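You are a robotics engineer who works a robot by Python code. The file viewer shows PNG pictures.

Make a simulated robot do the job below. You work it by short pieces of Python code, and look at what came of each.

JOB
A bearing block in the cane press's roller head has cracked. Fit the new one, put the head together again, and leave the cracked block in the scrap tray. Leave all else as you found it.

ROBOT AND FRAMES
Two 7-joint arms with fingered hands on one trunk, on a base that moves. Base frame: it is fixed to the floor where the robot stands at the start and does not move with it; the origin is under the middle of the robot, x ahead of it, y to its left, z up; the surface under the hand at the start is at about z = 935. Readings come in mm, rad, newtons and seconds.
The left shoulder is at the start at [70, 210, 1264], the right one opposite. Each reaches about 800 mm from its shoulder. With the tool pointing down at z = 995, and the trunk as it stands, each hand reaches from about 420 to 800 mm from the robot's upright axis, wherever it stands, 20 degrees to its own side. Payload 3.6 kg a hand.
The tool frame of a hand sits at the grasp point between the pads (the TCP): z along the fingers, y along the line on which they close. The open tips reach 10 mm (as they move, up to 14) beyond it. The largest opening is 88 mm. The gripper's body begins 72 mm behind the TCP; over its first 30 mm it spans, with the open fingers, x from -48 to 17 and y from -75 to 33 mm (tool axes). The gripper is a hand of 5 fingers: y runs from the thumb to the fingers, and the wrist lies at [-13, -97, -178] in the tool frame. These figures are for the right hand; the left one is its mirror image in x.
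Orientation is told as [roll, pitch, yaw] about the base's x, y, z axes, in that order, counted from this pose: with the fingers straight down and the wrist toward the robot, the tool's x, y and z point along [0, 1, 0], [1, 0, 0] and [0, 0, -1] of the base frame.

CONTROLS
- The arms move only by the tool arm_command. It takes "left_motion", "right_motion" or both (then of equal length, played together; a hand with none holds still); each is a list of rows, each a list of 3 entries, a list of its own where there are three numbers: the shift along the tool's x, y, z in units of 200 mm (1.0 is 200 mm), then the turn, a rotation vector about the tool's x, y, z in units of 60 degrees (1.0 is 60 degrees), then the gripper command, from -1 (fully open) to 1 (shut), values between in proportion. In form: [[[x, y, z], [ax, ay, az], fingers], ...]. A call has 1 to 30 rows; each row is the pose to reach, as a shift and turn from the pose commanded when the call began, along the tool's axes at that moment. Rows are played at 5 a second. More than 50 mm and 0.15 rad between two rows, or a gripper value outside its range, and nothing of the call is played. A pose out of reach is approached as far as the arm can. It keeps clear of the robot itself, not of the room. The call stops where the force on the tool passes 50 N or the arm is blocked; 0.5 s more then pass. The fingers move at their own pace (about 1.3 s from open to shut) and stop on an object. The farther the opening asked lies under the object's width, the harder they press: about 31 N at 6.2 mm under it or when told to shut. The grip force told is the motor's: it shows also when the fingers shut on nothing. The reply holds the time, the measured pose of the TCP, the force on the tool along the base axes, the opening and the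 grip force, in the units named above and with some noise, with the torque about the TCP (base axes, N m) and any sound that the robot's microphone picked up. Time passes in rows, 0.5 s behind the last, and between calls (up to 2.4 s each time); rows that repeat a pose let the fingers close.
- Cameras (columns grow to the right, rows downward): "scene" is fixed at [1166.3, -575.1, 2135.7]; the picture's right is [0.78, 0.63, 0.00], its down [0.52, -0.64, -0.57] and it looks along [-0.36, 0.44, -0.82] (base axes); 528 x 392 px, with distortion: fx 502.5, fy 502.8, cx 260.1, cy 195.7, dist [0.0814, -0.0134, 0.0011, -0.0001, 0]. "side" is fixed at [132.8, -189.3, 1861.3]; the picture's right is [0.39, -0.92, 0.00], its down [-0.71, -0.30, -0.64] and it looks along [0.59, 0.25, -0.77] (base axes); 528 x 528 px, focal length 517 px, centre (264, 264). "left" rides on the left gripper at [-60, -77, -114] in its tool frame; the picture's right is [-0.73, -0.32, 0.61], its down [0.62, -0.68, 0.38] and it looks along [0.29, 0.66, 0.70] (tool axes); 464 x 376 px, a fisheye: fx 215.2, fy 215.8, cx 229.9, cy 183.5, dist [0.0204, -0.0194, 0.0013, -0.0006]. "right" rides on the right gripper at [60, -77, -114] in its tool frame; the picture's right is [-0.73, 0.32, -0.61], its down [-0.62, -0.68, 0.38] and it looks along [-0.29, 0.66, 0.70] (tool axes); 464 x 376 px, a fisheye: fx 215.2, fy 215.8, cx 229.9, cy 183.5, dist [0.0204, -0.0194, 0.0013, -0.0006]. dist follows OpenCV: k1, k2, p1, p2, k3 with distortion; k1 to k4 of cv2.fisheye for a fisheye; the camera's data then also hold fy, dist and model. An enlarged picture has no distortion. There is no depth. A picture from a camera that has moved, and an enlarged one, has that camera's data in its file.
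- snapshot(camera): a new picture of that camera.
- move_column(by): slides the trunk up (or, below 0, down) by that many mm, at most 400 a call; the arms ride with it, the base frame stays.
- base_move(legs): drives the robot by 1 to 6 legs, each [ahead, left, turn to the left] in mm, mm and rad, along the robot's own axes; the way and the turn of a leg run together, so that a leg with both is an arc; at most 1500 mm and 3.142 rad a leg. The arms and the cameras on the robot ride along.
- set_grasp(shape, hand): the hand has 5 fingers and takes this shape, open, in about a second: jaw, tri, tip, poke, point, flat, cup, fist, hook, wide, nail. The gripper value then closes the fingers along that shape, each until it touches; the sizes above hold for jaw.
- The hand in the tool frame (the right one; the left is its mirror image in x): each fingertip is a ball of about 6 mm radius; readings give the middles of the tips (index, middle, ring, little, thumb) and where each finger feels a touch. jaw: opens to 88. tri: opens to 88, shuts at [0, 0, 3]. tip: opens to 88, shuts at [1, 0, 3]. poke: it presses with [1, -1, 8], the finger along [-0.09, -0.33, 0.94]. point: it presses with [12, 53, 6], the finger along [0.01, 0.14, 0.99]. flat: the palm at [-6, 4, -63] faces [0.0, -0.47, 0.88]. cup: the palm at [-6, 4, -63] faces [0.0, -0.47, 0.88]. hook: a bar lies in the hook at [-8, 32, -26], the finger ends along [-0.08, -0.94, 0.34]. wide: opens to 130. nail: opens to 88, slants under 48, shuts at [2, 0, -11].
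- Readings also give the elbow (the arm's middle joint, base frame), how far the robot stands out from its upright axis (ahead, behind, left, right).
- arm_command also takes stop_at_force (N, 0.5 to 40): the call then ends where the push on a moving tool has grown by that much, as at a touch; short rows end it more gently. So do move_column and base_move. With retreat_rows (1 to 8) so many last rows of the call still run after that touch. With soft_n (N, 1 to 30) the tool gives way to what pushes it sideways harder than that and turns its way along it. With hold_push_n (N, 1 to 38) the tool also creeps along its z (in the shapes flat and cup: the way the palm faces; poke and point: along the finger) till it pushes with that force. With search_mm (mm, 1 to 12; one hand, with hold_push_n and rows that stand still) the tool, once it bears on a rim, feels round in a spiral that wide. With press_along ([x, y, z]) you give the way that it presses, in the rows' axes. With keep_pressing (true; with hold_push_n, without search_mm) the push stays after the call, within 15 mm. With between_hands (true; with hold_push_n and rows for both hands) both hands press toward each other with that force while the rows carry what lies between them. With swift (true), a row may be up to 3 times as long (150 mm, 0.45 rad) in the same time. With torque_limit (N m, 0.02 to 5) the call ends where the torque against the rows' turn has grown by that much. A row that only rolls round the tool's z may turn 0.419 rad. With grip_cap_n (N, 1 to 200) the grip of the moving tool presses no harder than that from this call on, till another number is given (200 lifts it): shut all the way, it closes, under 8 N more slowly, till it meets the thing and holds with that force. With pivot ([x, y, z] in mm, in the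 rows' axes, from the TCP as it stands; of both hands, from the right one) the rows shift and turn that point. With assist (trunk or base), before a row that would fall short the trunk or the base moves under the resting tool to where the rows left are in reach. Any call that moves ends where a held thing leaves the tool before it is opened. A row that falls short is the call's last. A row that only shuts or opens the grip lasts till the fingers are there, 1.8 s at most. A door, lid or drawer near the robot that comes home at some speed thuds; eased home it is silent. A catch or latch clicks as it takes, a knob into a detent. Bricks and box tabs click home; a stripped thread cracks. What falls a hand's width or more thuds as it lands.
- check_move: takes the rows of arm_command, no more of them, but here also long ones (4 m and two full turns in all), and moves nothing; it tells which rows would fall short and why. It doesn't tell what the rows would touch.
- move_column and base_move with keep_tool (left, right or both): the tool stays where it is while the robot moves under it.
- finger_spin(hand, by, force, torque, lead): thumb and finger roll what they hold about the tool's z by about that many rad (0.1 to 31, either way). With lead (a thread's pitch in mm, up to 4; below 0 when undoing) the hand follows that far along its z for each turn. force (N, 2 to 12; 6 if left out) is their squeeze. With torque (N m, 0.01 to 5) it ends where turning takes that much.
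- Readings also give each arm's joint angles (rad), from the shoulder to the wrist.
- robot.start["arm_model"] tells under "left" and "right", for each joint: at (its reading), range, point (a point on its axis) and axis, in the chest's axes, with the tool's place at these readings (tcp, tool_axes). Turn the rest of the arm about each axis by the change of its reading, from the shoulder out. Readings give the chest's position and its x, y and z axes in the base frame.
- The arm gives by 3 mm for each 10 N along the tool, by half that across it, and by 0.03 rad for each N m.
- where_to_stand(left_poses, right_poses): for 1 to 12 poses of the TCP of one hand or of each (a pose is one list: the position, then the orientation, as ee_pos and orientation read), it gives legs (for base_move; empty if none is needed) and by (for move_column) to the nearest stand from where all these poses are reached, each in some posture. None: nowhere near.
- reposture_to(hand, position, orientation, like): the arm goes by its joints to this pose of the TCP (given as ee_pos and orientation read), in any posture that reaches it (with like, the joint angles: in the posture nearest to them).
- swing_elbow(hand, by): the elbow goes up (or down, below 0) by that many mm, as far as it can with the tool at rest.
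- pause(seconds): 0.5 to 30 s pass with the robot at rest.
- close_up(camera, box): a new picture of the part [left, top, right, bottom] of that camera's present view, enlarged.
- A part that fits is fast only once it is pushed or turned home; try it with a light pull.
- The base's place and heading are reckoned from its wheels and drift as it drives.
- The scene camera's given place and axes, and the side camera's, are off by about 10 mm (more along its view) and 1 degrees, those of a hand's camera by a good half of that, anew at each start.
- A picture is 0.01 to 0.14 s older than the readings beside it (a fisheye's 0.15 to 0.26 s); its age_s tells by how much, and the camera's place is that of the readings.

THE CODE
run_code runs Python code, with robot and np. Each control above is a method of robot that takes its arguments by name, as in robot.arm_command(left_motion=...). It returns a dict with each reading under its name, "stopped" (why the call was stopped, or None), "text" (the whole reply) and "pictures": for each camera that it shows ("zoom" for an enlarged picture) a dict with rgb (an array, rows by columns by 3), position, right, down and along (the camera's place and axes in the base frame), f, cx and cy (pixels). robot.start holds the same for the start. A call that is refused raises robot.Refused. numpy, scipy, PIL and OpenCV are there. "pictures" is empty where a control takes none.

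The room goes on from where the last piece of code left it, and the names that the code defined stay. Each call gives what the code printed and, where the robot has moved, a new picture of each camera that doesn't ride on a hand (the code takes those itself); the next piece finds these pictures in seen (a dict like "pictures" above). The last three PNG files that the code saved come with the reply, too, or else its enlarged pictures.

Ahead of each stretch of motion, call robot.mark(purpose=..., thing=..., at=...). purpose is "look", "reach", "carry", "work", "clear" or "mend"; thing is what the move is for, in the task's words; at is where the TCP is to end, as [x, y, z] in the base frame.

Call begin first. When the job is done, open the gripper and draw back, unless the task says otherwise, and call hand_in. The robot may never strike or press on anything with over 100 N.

Request:
begin()

```text
The code runs in /workdir/runs/start0.
t: 0.0
left_ee_pos: [438.6, 295.1, 1216.0]
left_orientation: [-0.002, 0.0, 0.001]
left_force: [1.0, 0.5, 0.8]
left_ft_torque: [0.0, -0.03, -0.01]
left_finger_gap: 88.0
left_gripper_force: 0.1
left_shape: jaw
left_fingertips: [[-5.2, 49.1, 2.1], [9.1, 50.3, 2.9], [23.7, 49.6, 0.5], [35.9, 48.3, -16.1], [-0.1, -49.5, 0.2]]
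left_joint angles: [-0.017, 2.063, 0.271, 2.239, 1.618, -0.986, 0.885]
left_elbow: [100.4, 479.8, 1415.0]
right_ee_pos: [556.4, -115.1, 1259.5]
right_orientation: [0.0, 0.001, -0.001]
right_force: [0.5, 0.6, 0.2]
right_ft_torque: [-0.01, -0.02, 0.03]
right_finger_gap: 87.5
right_gripper_force: 0.1
right_shape: jaw
right_fingertips: [[4.7, 49.3, 2.1], [-9.3, 50.0, 3.6], [-23.3, 49.2, -0.3], [-36.4, 47.9, -15.8], [-0.3, -50.0, 0.9]]
right_joint angles: [2.297, 0.595, -1.976, 1.731, 1.58, -1.206, 1.121]
right_elbow: [280.2, -361.2, 1434.7]
trunk travel left (down, up): [-800.0, 140.0]
robot x, y, heading: [-3.5, 3.7, 0.001]
stands out: [621.0, 267.0, 556.0, 433.0]
chest position: [2.8, 0.0, 1264.9]
chest axes: [[1.0, 0.0, -0.0023], [0.0, 1.0, -0.0007], [0.0023, 0.0007, 1.0]]
at 0 s; pictures: scene, side
```

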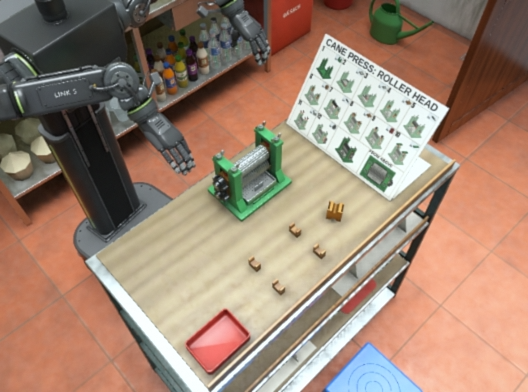

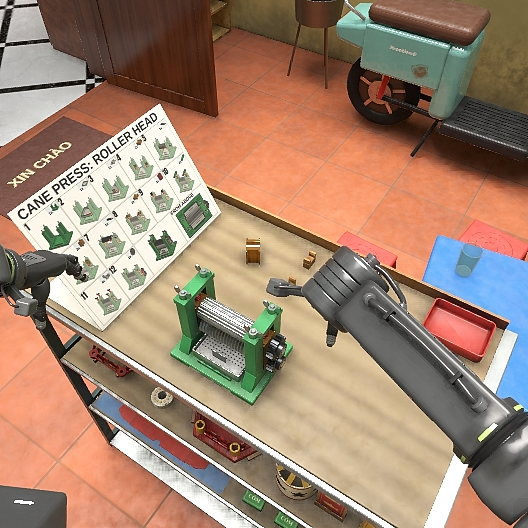

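```python
from PIL import Image
import os
print(os.getcwd())
def save(p,name,scale=1):
    im=Image.fromarray(np.asarray(p['rgb']).astype(np.uint8))
    if scale!=1: im=im.resize((int(im.width*scale),int(im.height*scale)),Image.LANCZOS)
    im.save(name)
r=robot.close_up(camera='scene',box=[280,25,460,205]); print(r['text']); save(r['pictures']['zoom'],'a.png')
r=robot.close_up(camera='side',box=[0,95,240,335]); save(r['pictures']['zoom'],'b.png')
r=robot.close_up(camera='side',box=[160,255,310,405]); save(r['pictures']['zoom'],'c.png')
print(r['pictures']['zoom'].keys(), r['pictures']['zoom']['rgb'].shape)
print(robot.start.keys())
```

```text
/workdir/runs/start0
2.20 times; it has an f, cx and cy of its own
dict_keys(['position', 'right', 'down', 'along', 'f', 'cx', 'cy', 'age_s', 'rgb']) (528, 528, 3)
dict_keys(['stopped', 'text', 't', 'left_ee_pos', 'left_orientation', 'left_force', 'left_ft_torque', 'left_finger_gap', 'left_gripper_force', 'left_shape', 'left_fingertips', 'left_joint angles', 'left_elbow', 'right_ee_pos', 'right_orientation', 'right_force', 'right_ft_torque', 'right_finger_gap', 'right_gripper_force', 'right_shape', 'right_fingertips', 'right_joint angles', 'right_elbow', 'trunk travel left (down, up)', 'robot x, y, heading', 'stands out', 'chest position', 'chest axes', 'pictures', 'arm_model'])
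at 0 s; pictures: a.png, b.png, c.png
```

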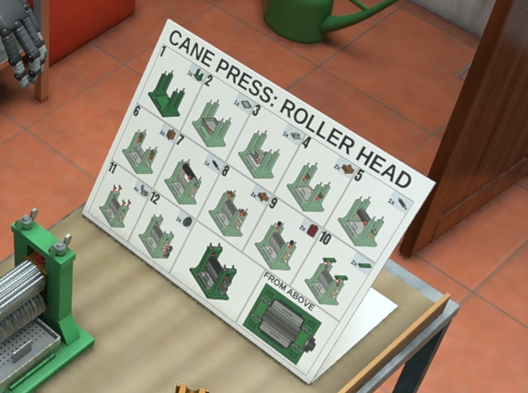

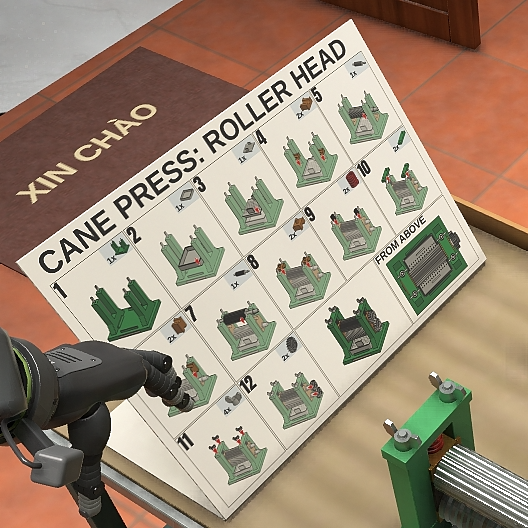

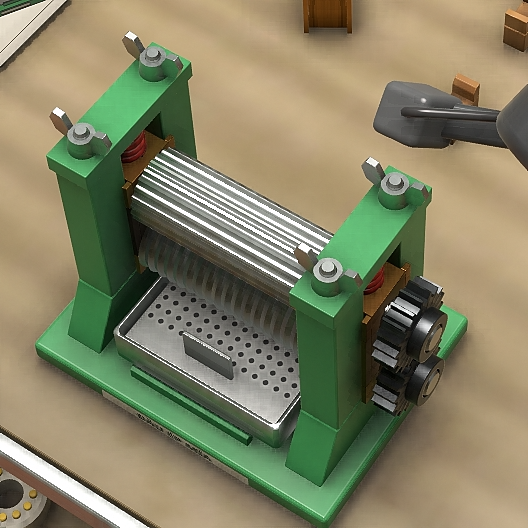

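```python
def zoom(cam,box,name=None,scale=1):
    r=robot.close_up(camera=cam,box=box); p=r['pictures']['zoom']
    if name: save(p,name,scale)
    return p
zoom('side',[20,165,108,253],'a.png',2)
zoom('side',[105,110,193,198],'b.png',2)
zoom('side',[70,200,158,288],'c.png',2)
```

```text
at 0 s; pictures: a.png, b.png, c.png
```

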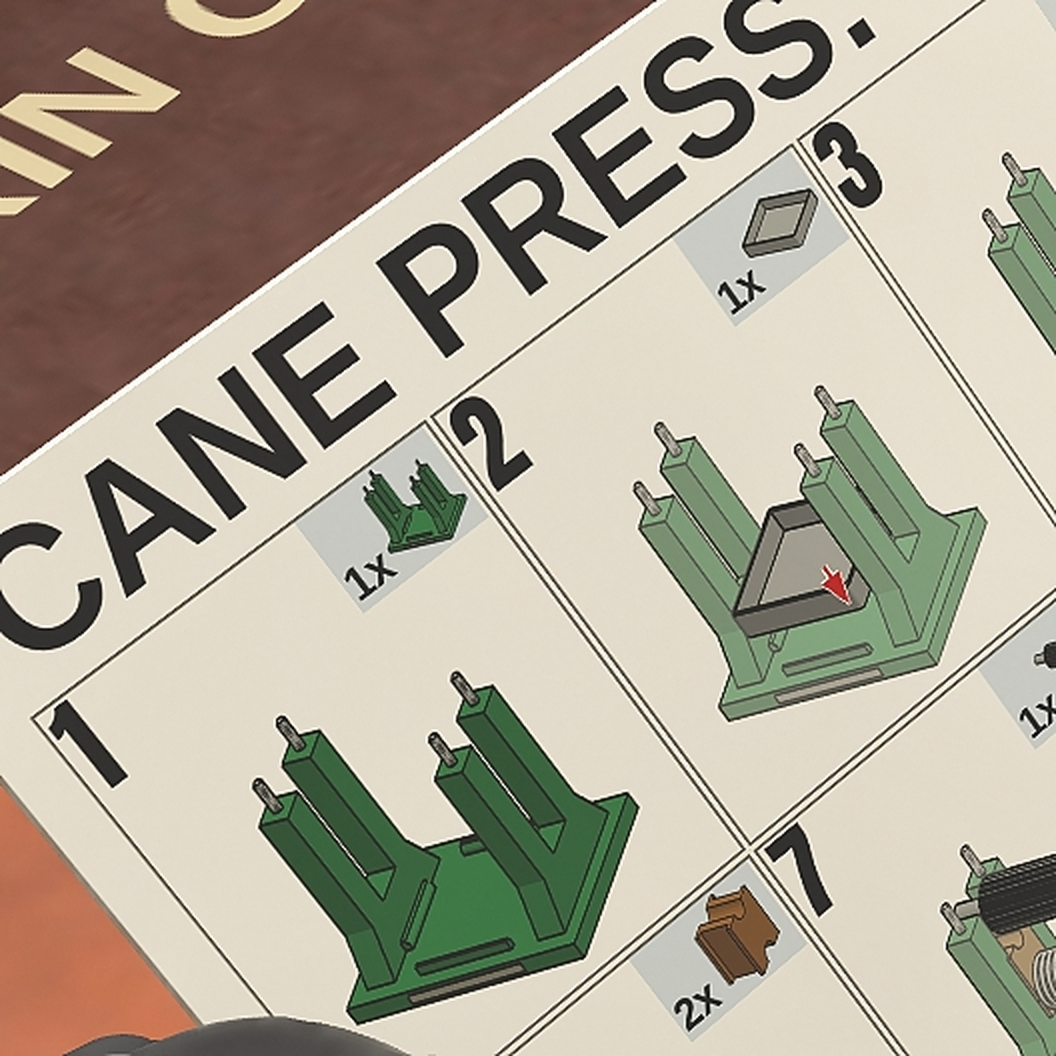

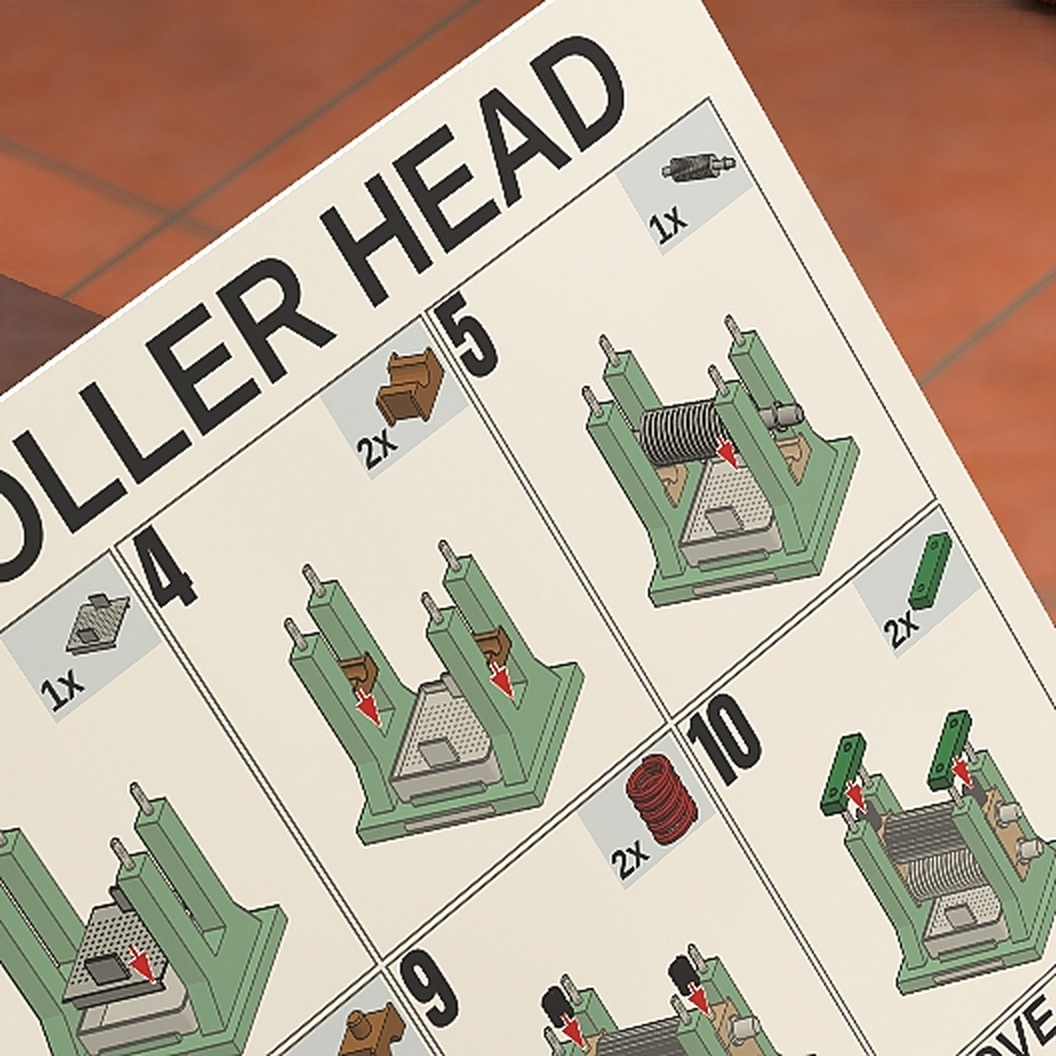

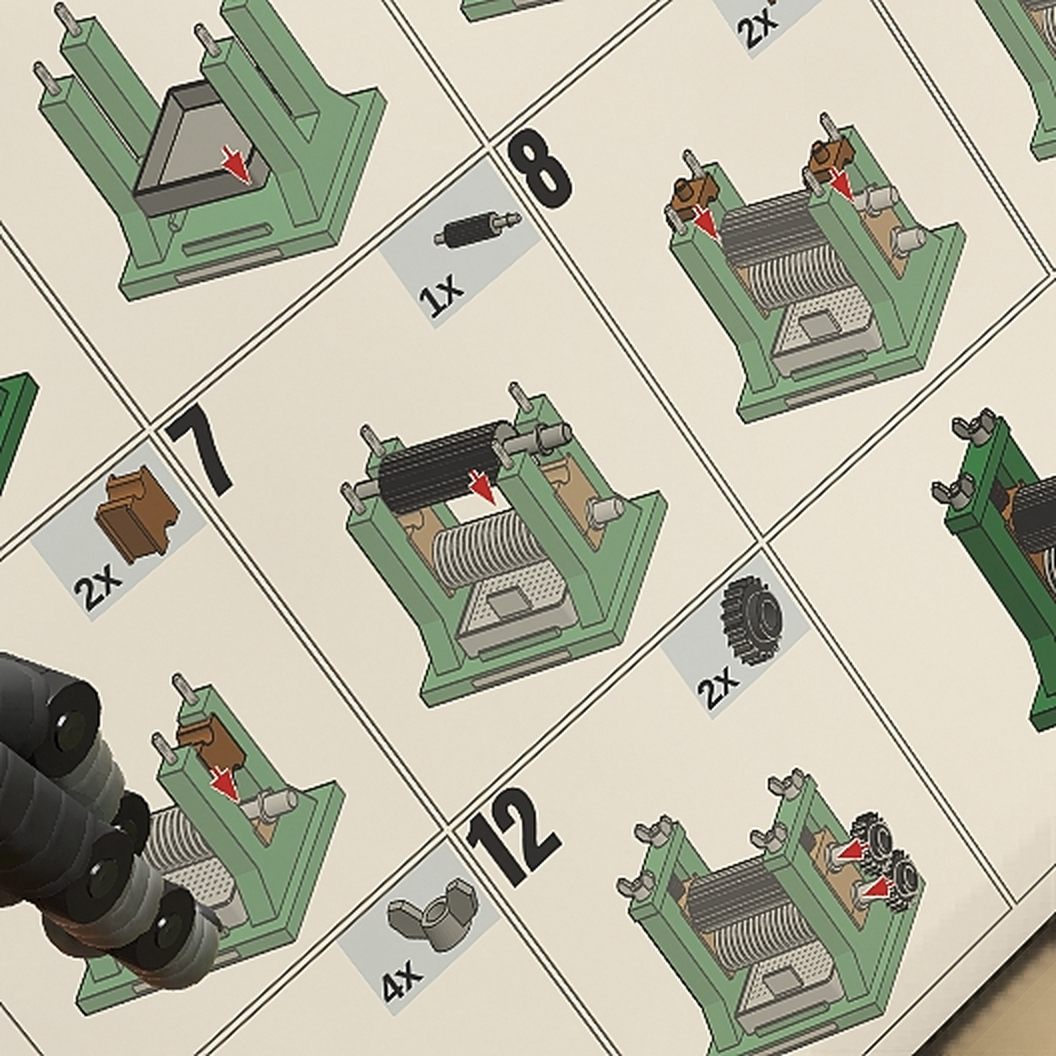

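```python
zoom('side',[135,160,223,248],'a.png',2)
zoom('side',[80,250,168,338],'b.png',2)
zoom('scene',[195,115,305,225],'c.png',2)
```

```text
at 0 s; pictures: a.png, b.png, c.png
```

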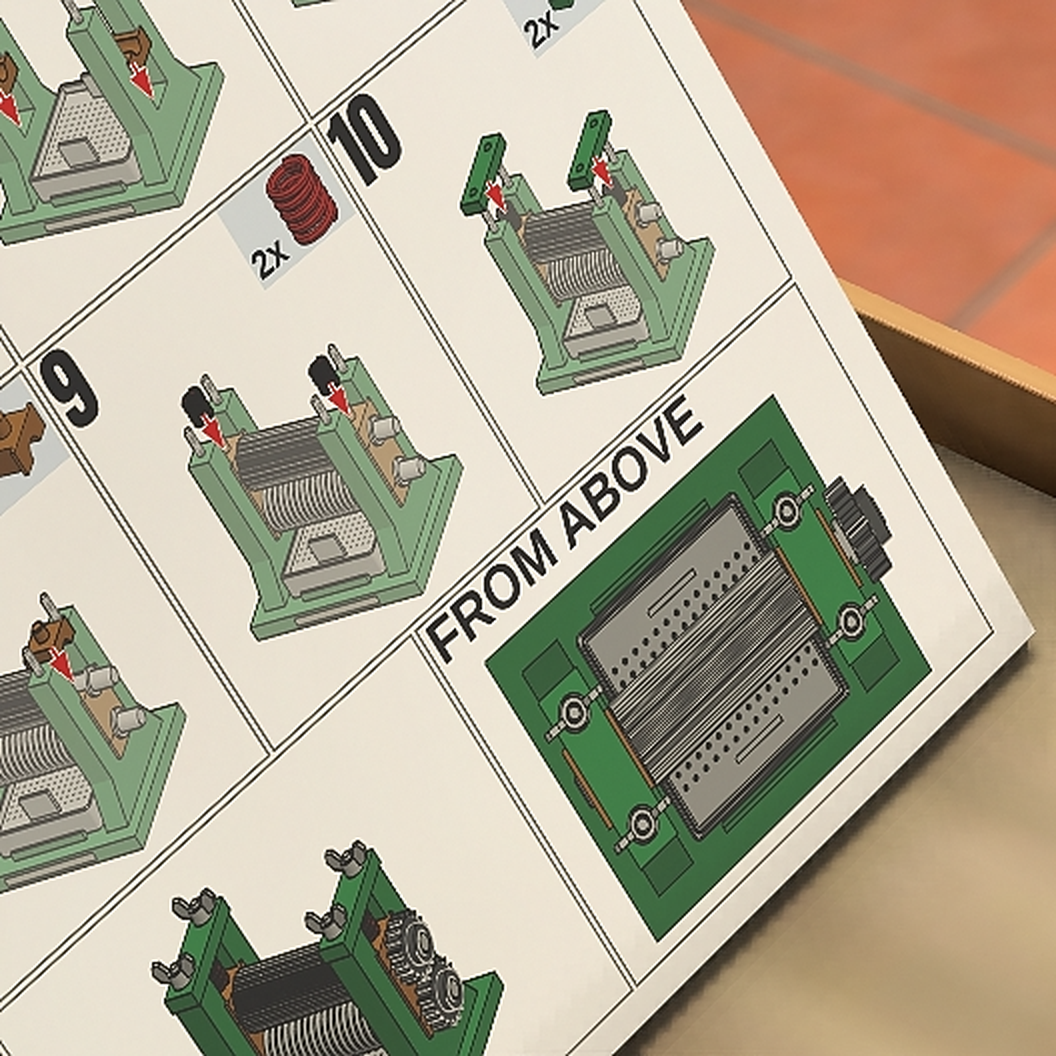

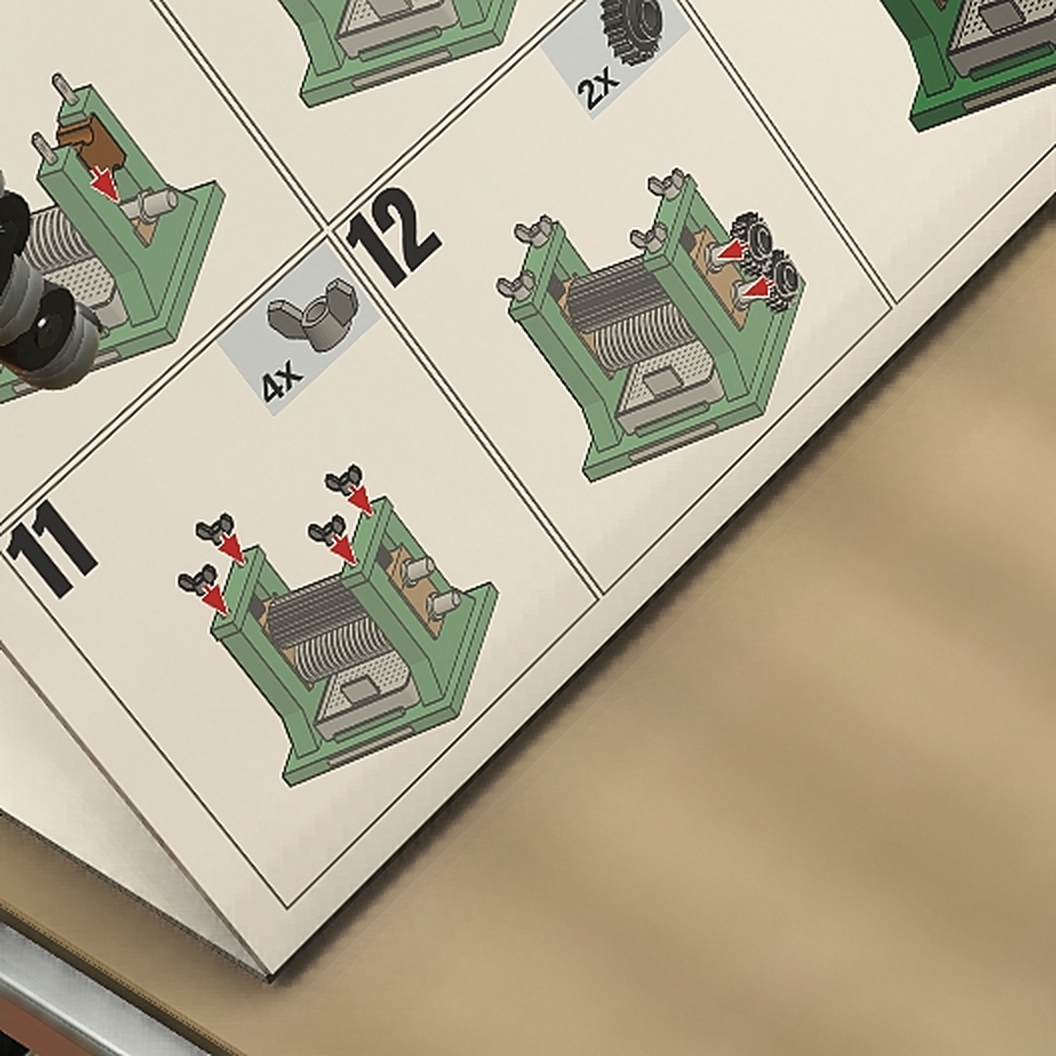

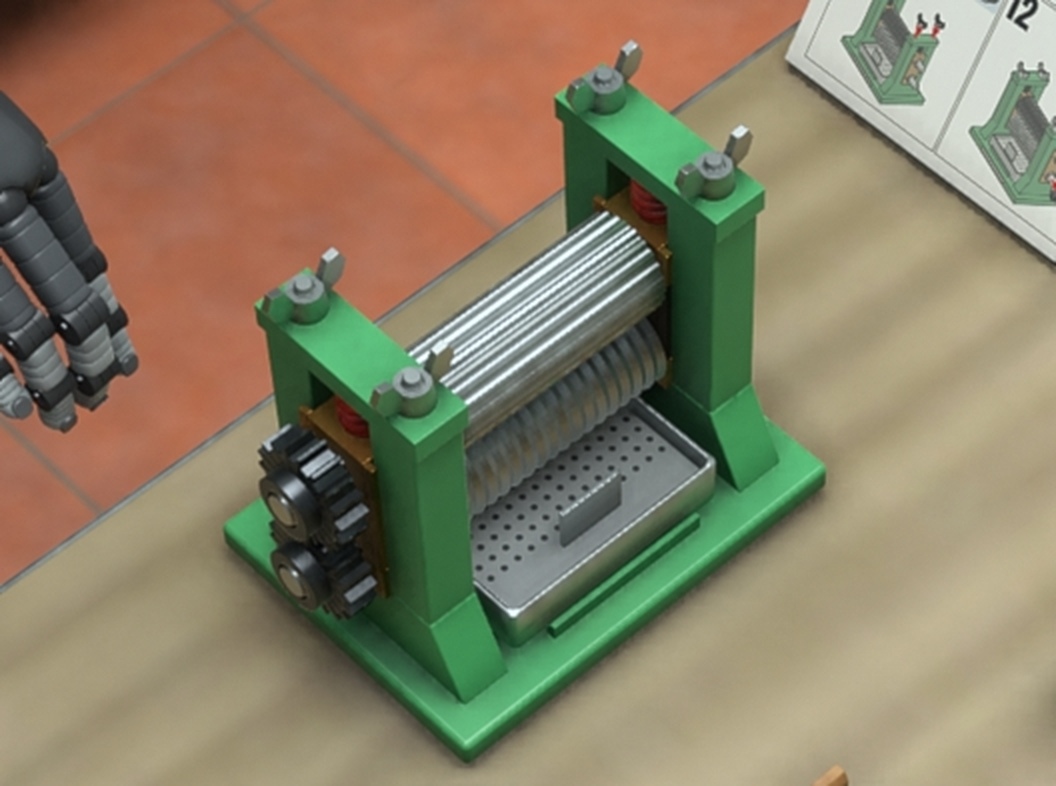

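```python
zoom('side',[228,222,278,272],'a.png',2)
zoom('scene',[310,185,360,235],'b.png',2)
zoom('scene',[235,195,355,315],'c.png',2)
```

```text
at 0 s; pictures: a.png, b.png, c.png
```

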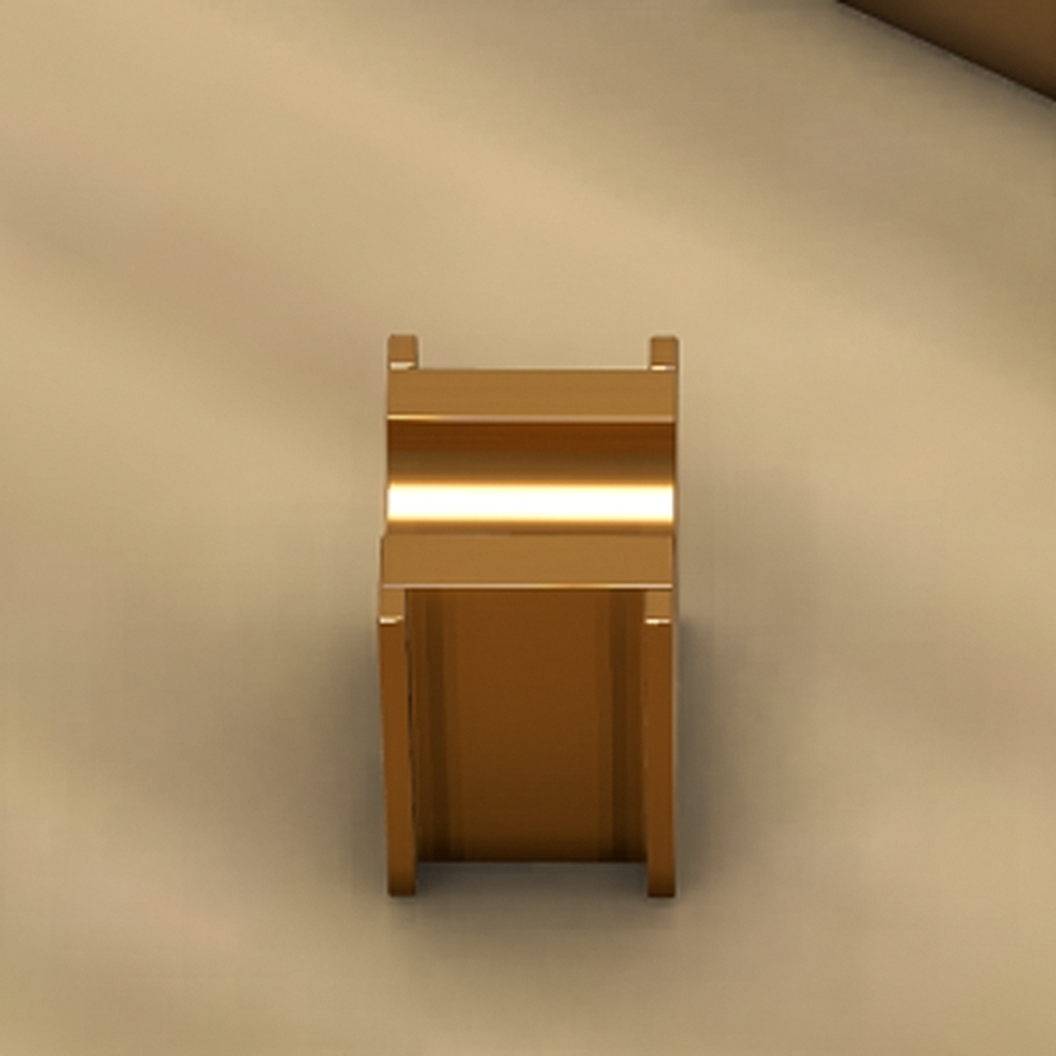

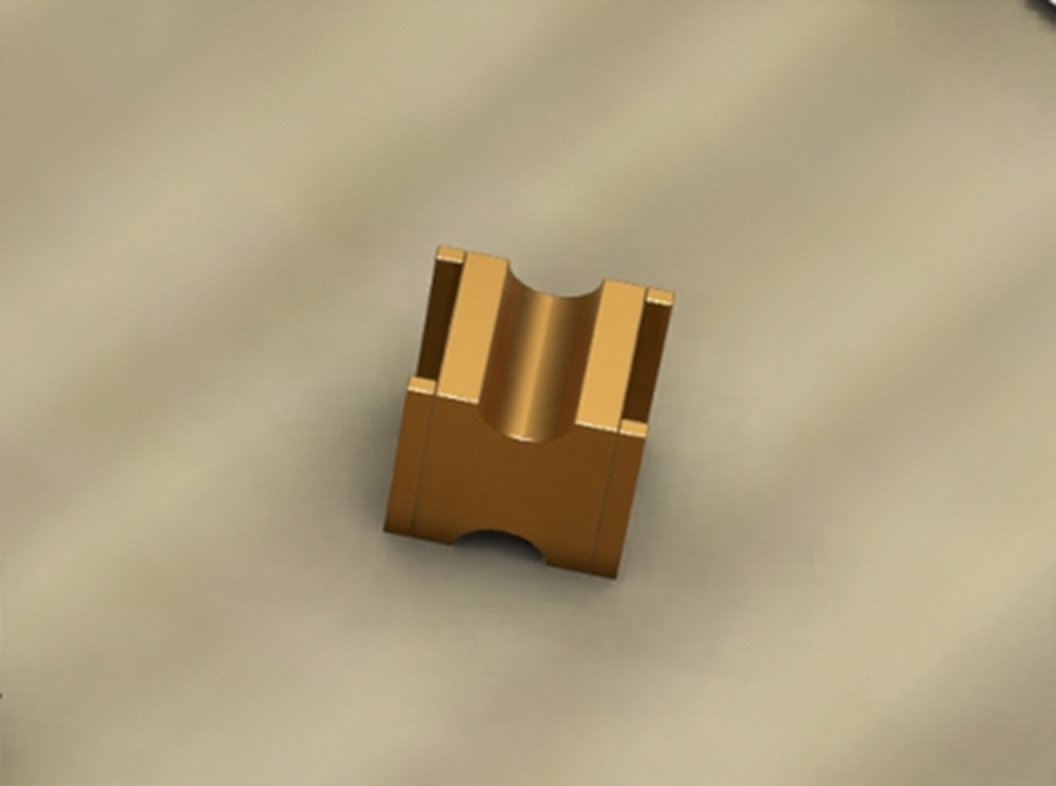

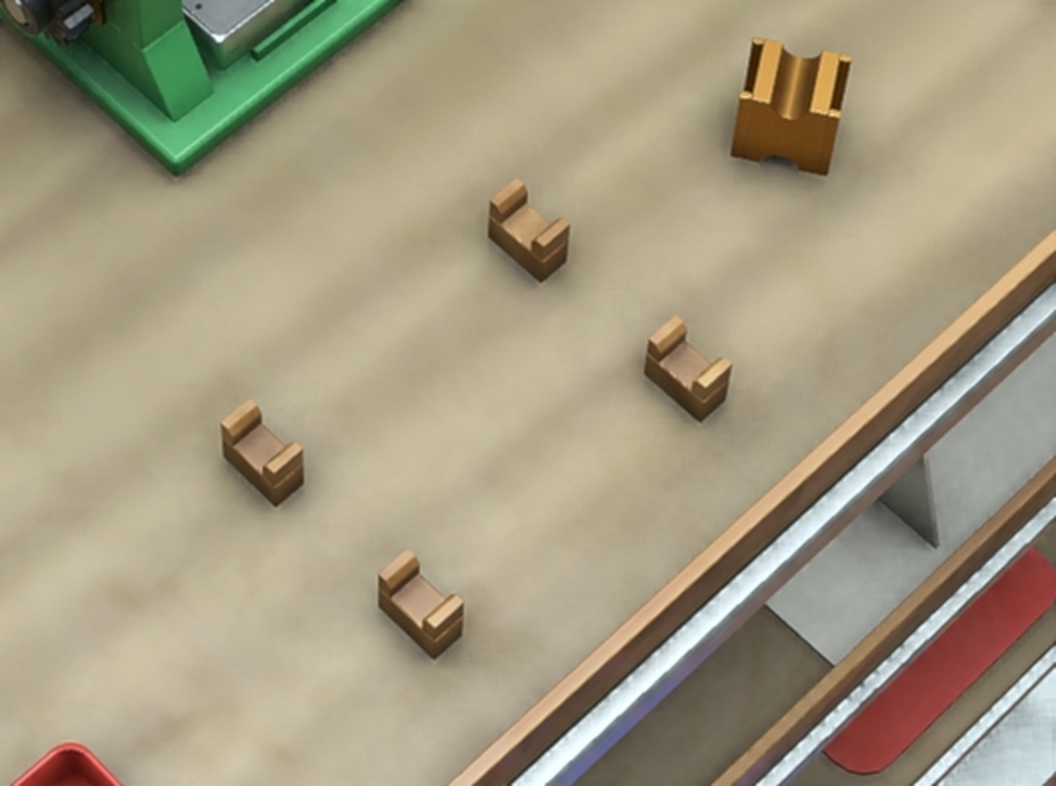

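```python
for c in ['left','right']:
    r=robot.snapshot(camera=c); save(r['pictures'][c],c+'.png',2)
    print({k:v for k,v in r['pictures'][c].items() if k!='rgb'})
zoom('side',[235,315,305,385],'a.png',2)
print(robot.start['arm_model'])
```

```text
{'position': array([ 359.9,  235.5, 1328.8]), 'right': array([-0.3222, -0.7274, -0.6058]), 'down': array([-0.6819,  0.6223, -0.3846]), 'along': array([ 0.6567,  0.2892, -0.6965]), 'f': 215.2, 'cx': 229.9, 'cy': 183.5, 'fy': 215.8, 'dist': array([ 0.0204, -0.0194,  0.0013, -0.0006]), 'model': 'fisheye', 'age_s': 0.232}
{'position': array([ 480.7,  -56.4, 1372.8]), 'right': array([ 0.3221, -0.7259,  0.6077]), 'down': array([-0.6824, -0.623 , -0.3824]), 'along': array([ 0.6562, -0.2915, -0.696 ]), 'f': 215.2, 'cx': 229.9, 'cy': 183.5, 'fy': 215.8, 'dist': array([ 0.0204, -0.0194,  0.0013, -0.0006]), 'model': 'fisheye', 'age_s': 0.242}
{'left': {'at': [-0.01728, 2.06368, 0.27105, 2.23926, 1.61775, -0.98663, 0.88488], 'range': [[-1.15192, 2.96706], [-0.40143, 2.56563], [-2.56563, 2.56563], [0.03491, 2.51327], [-2.86234, 2.86234], [-1.41372, 1.41372], [-3.00197, 3.00197]], 'point': [[67.1, 141.5, 0.4], [67.1, 209.4, 0.4], [67.7, 290.5, 44.0], [97.4, 475.9, 152.2], [185.3, 433.6, 155.8], [334.7, 305.8, 132.1], [368.0, 305.8, 88.3]], 'axis': [[0.0, -1.0, -0.0007], [0.9999, 0.0, -0.015], [-0.0071, -0.8807, -0.4736], [0.255, 0.4564, -0.8525], [-0.7545, 0.6453, 0.1199], [-0.6161, -0.6333, -0.4684], [-0.6049, -0.0005, 0.7963]], 'slides': [False, False, False, False, False, False, False], 'tcp': [432.3, 293.3, -45.4], 'tool_axes': [[-0.0003, 1.0, 0.0004], [1.0, 0.0003, 0.0038], [0.0038, 0.0004, -1.0]]}, 'right': {'at': [2.2965, 0.59603, -1.97501, 1.73084, 1.57917, -1.20532, 1.12033], 'range': [[-1.15192, 2.96706], [-0.40143, 2.56563],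 [-2.56563, 2.56563], [0.03491, 2.51327], [-2.86234, 2.86234], [-1.41372, 1.41372], [-3.00197, 3.00197]], 'point': [[67.1, -143.2, 0.2], [67.1, -211.1, 0.2], [124.0, -262.8, 50.8], [275.5, -361.3, 170.4], [346.6, -295.6, 182.9], [453.6, -129.1, 175.4], [486.8, -129.1, 131.6]], 'axis': [[0.0, -1.0, -0.0007], [0.6653, 0.0005, -0.7466], [0.6179, -0.5617, 0.5503], [-0.4469, 0.3249, 0.8335], [0.5402, 0.8406, -0.0381], [0.7168, -0.436, 0.5442], [0.6048, 0.0004, -0.7964]], 'slides': [False, False, False, False, False, False, False], 'tcp': [551.1, -116.4, -2.1], 'tool_axes': [[0.0003, 1.0, 0.0007], [1.0, -0.0003, 0.0038], [0.0038, 0.0007, -1.0]]}}
at 0 s; pictures: left.png, right.png, a.png
```

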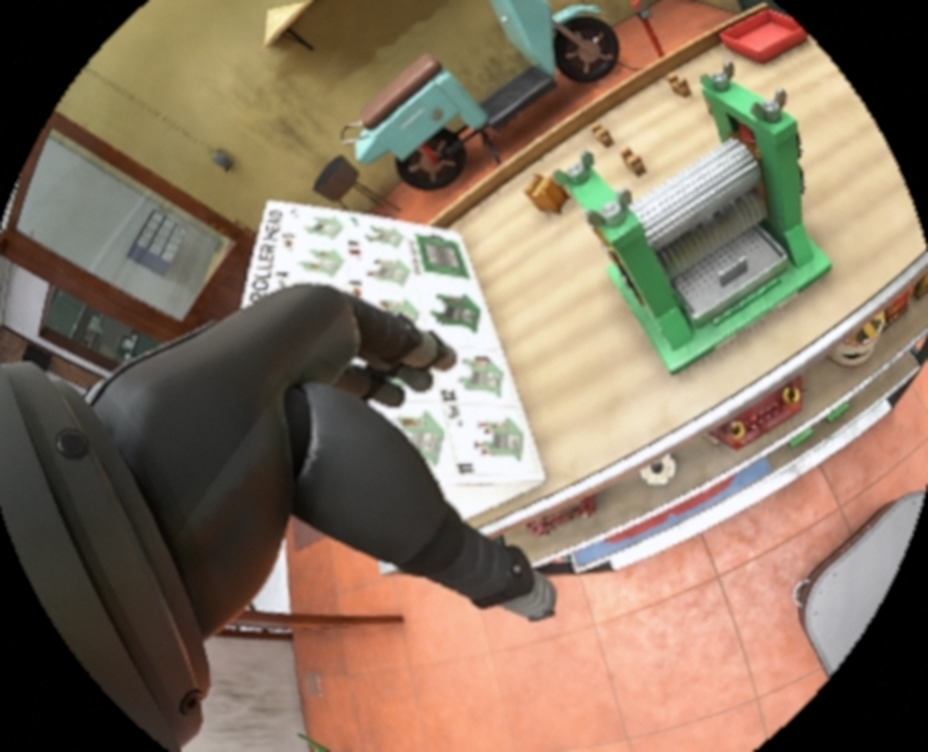

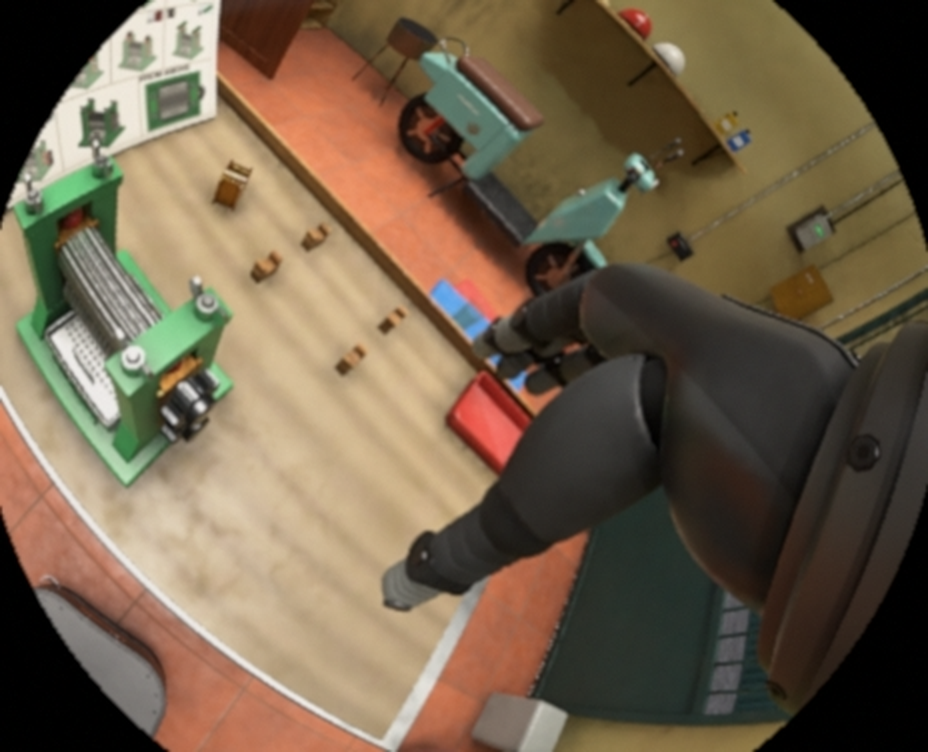

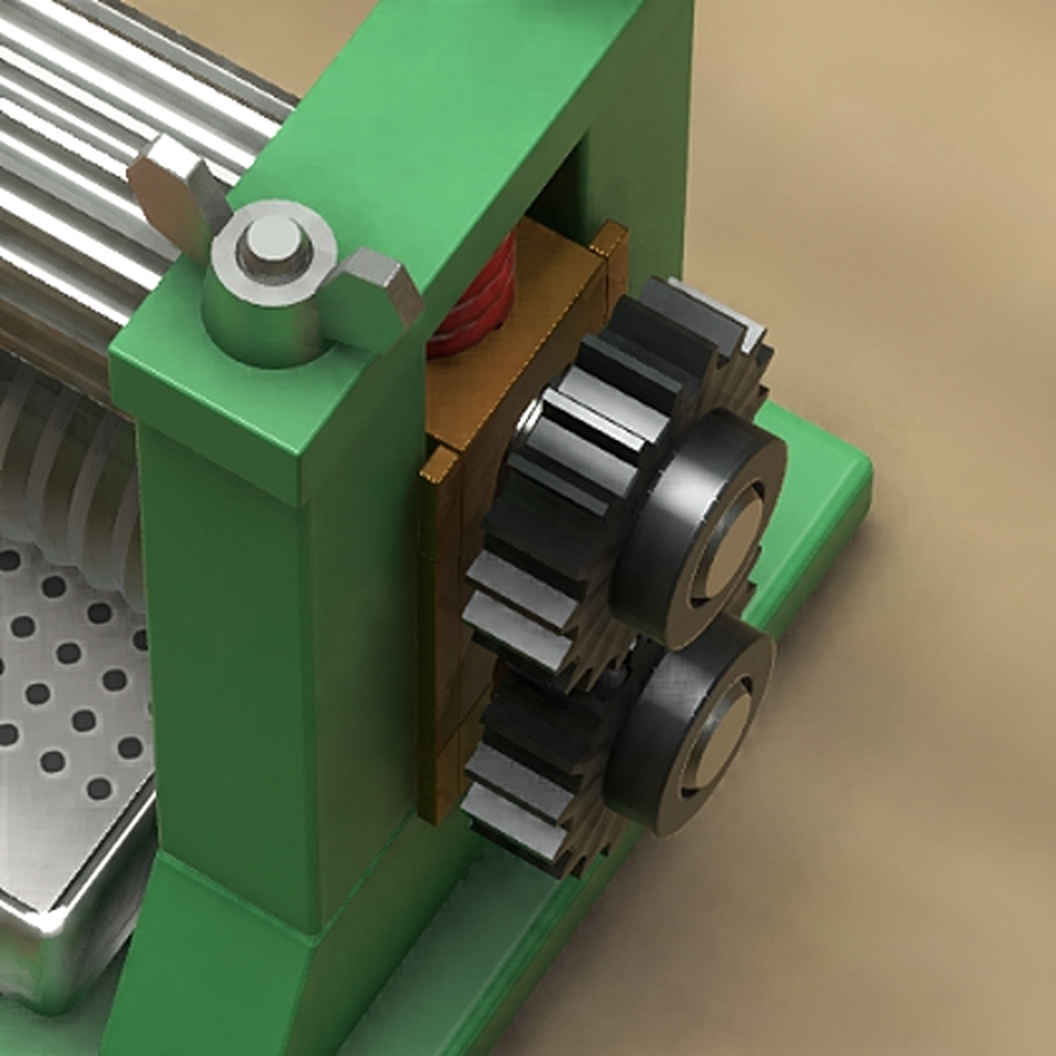

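```python
ZL=zoom('left',[270,25,430,195],'a.png',2)
ZR=zoom('right',[0,65,140,245],'b.png',2)
print({k:v for k,v in ZL.items() if k!='rgb'},ZL['rgb'].shape)
print({k:v for k,v in ZR.items() if k!='rgb'},ZR['rgb'].shape)
zoom('left',[290,90,340,160],'c.png',2)
```

```text
{'position': array([ 359.9,  235.5, 1328.8]), 'right': array([-0.3222, -0.7274, -0.6058]), 'down': array([-0.6819,  0.6223, -0.3846]), 'along': array([ 0.6567,  0.2892, -0.6965]), 'f': 208.9, 'cx': 15.8, 'cy': 447.9, 'age_s': 0.232} (464, 464, 3)
{'position': array([ 480.7,  -56.4, 1372.8]), 'right': array([ 0.3221, -0.7259,  0.6077]), 'down': array([-0.6824, -0.623 , -0.3824]), 'along': array([ 0.6562, -0.2915, -0.696 ]), 'f': 174.3, 'cx': 373.6, 'cy': 373.6, 'age_s': 0.242} (464, 464, 3)
at 0 s; pictures: a.png, b.png, c.png
```

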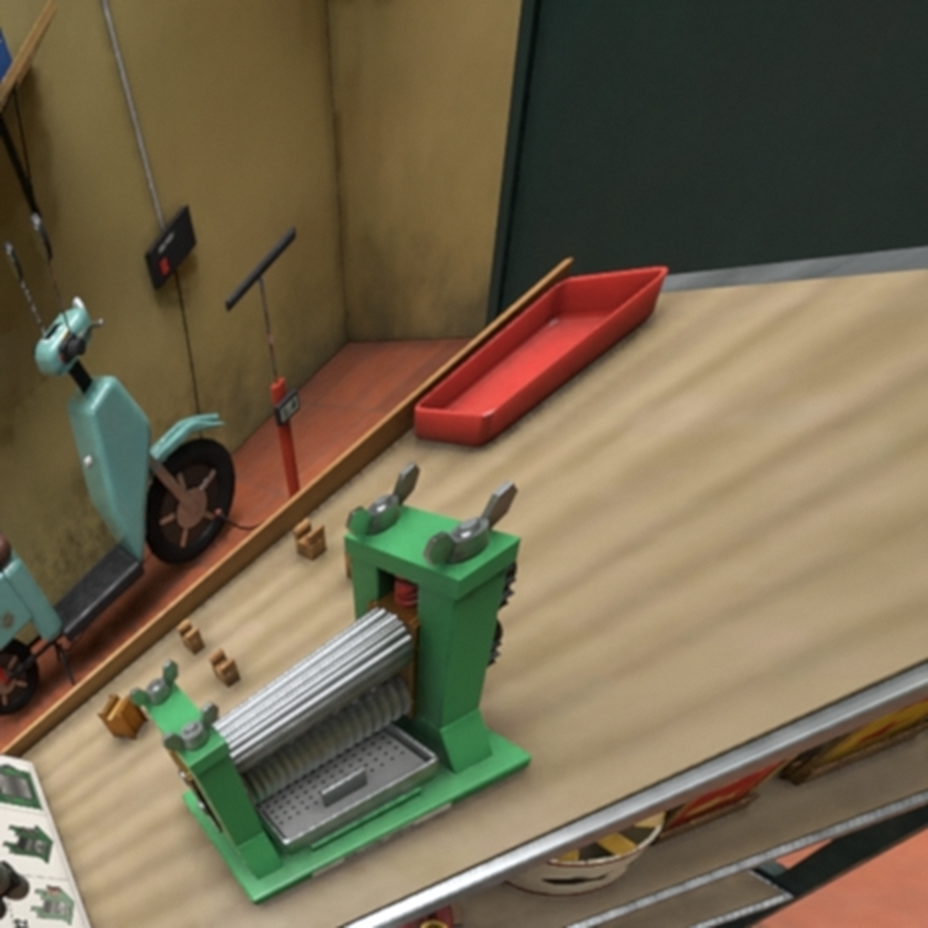

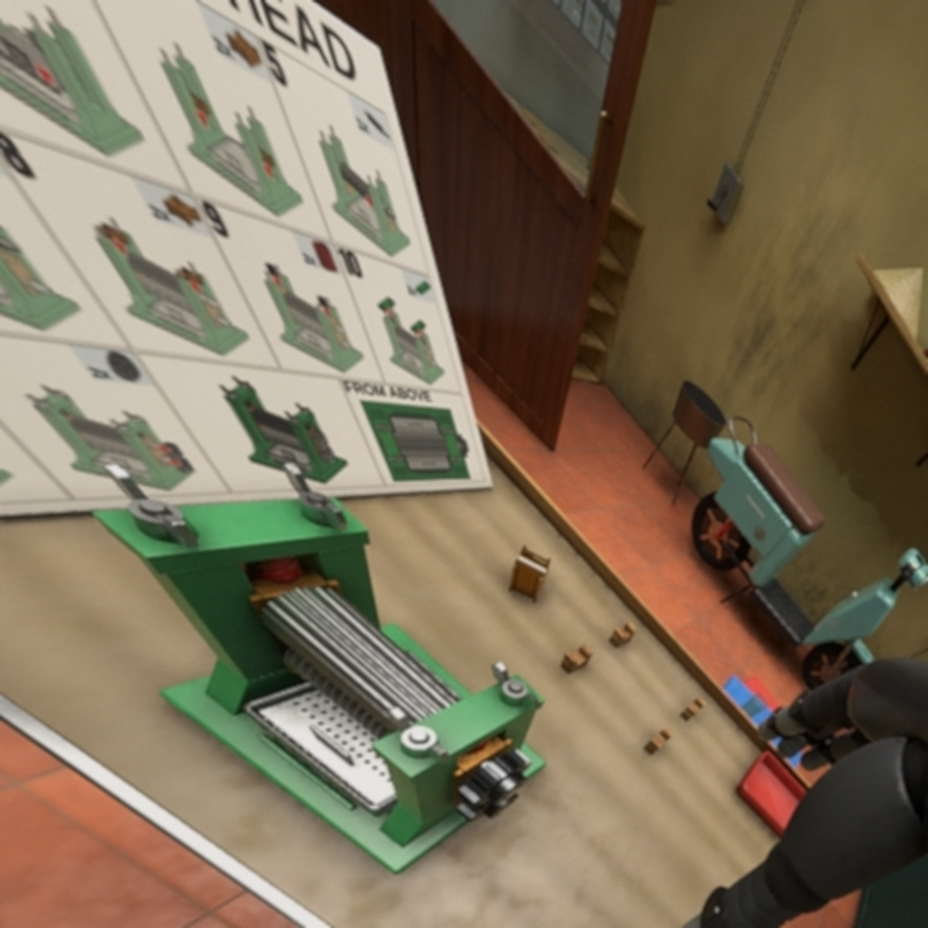

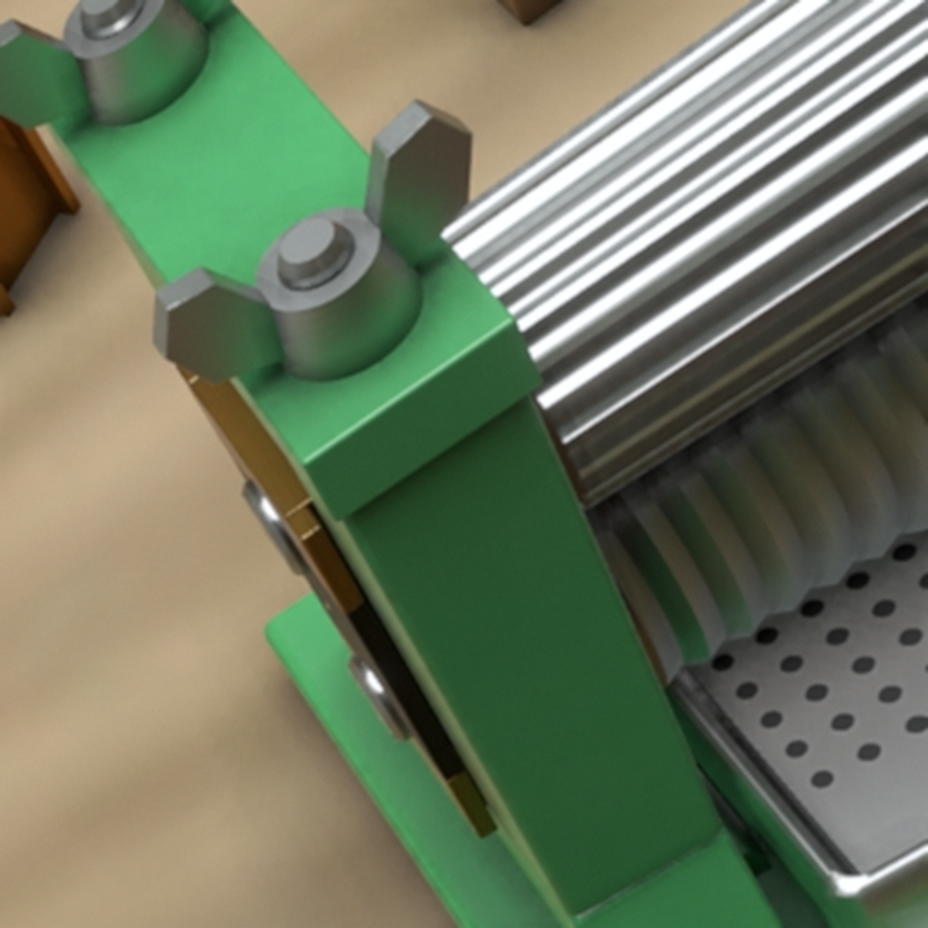

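```python
zoom('left',[298,112,324,150],'a.png',2)
zoom('side',[188,288,228,340],'b.png',2)
zoom('scene',[250,135,290,175],'c.png',2)
```

```text
at 0 s; pictures: a.png, b.png, c.png
```

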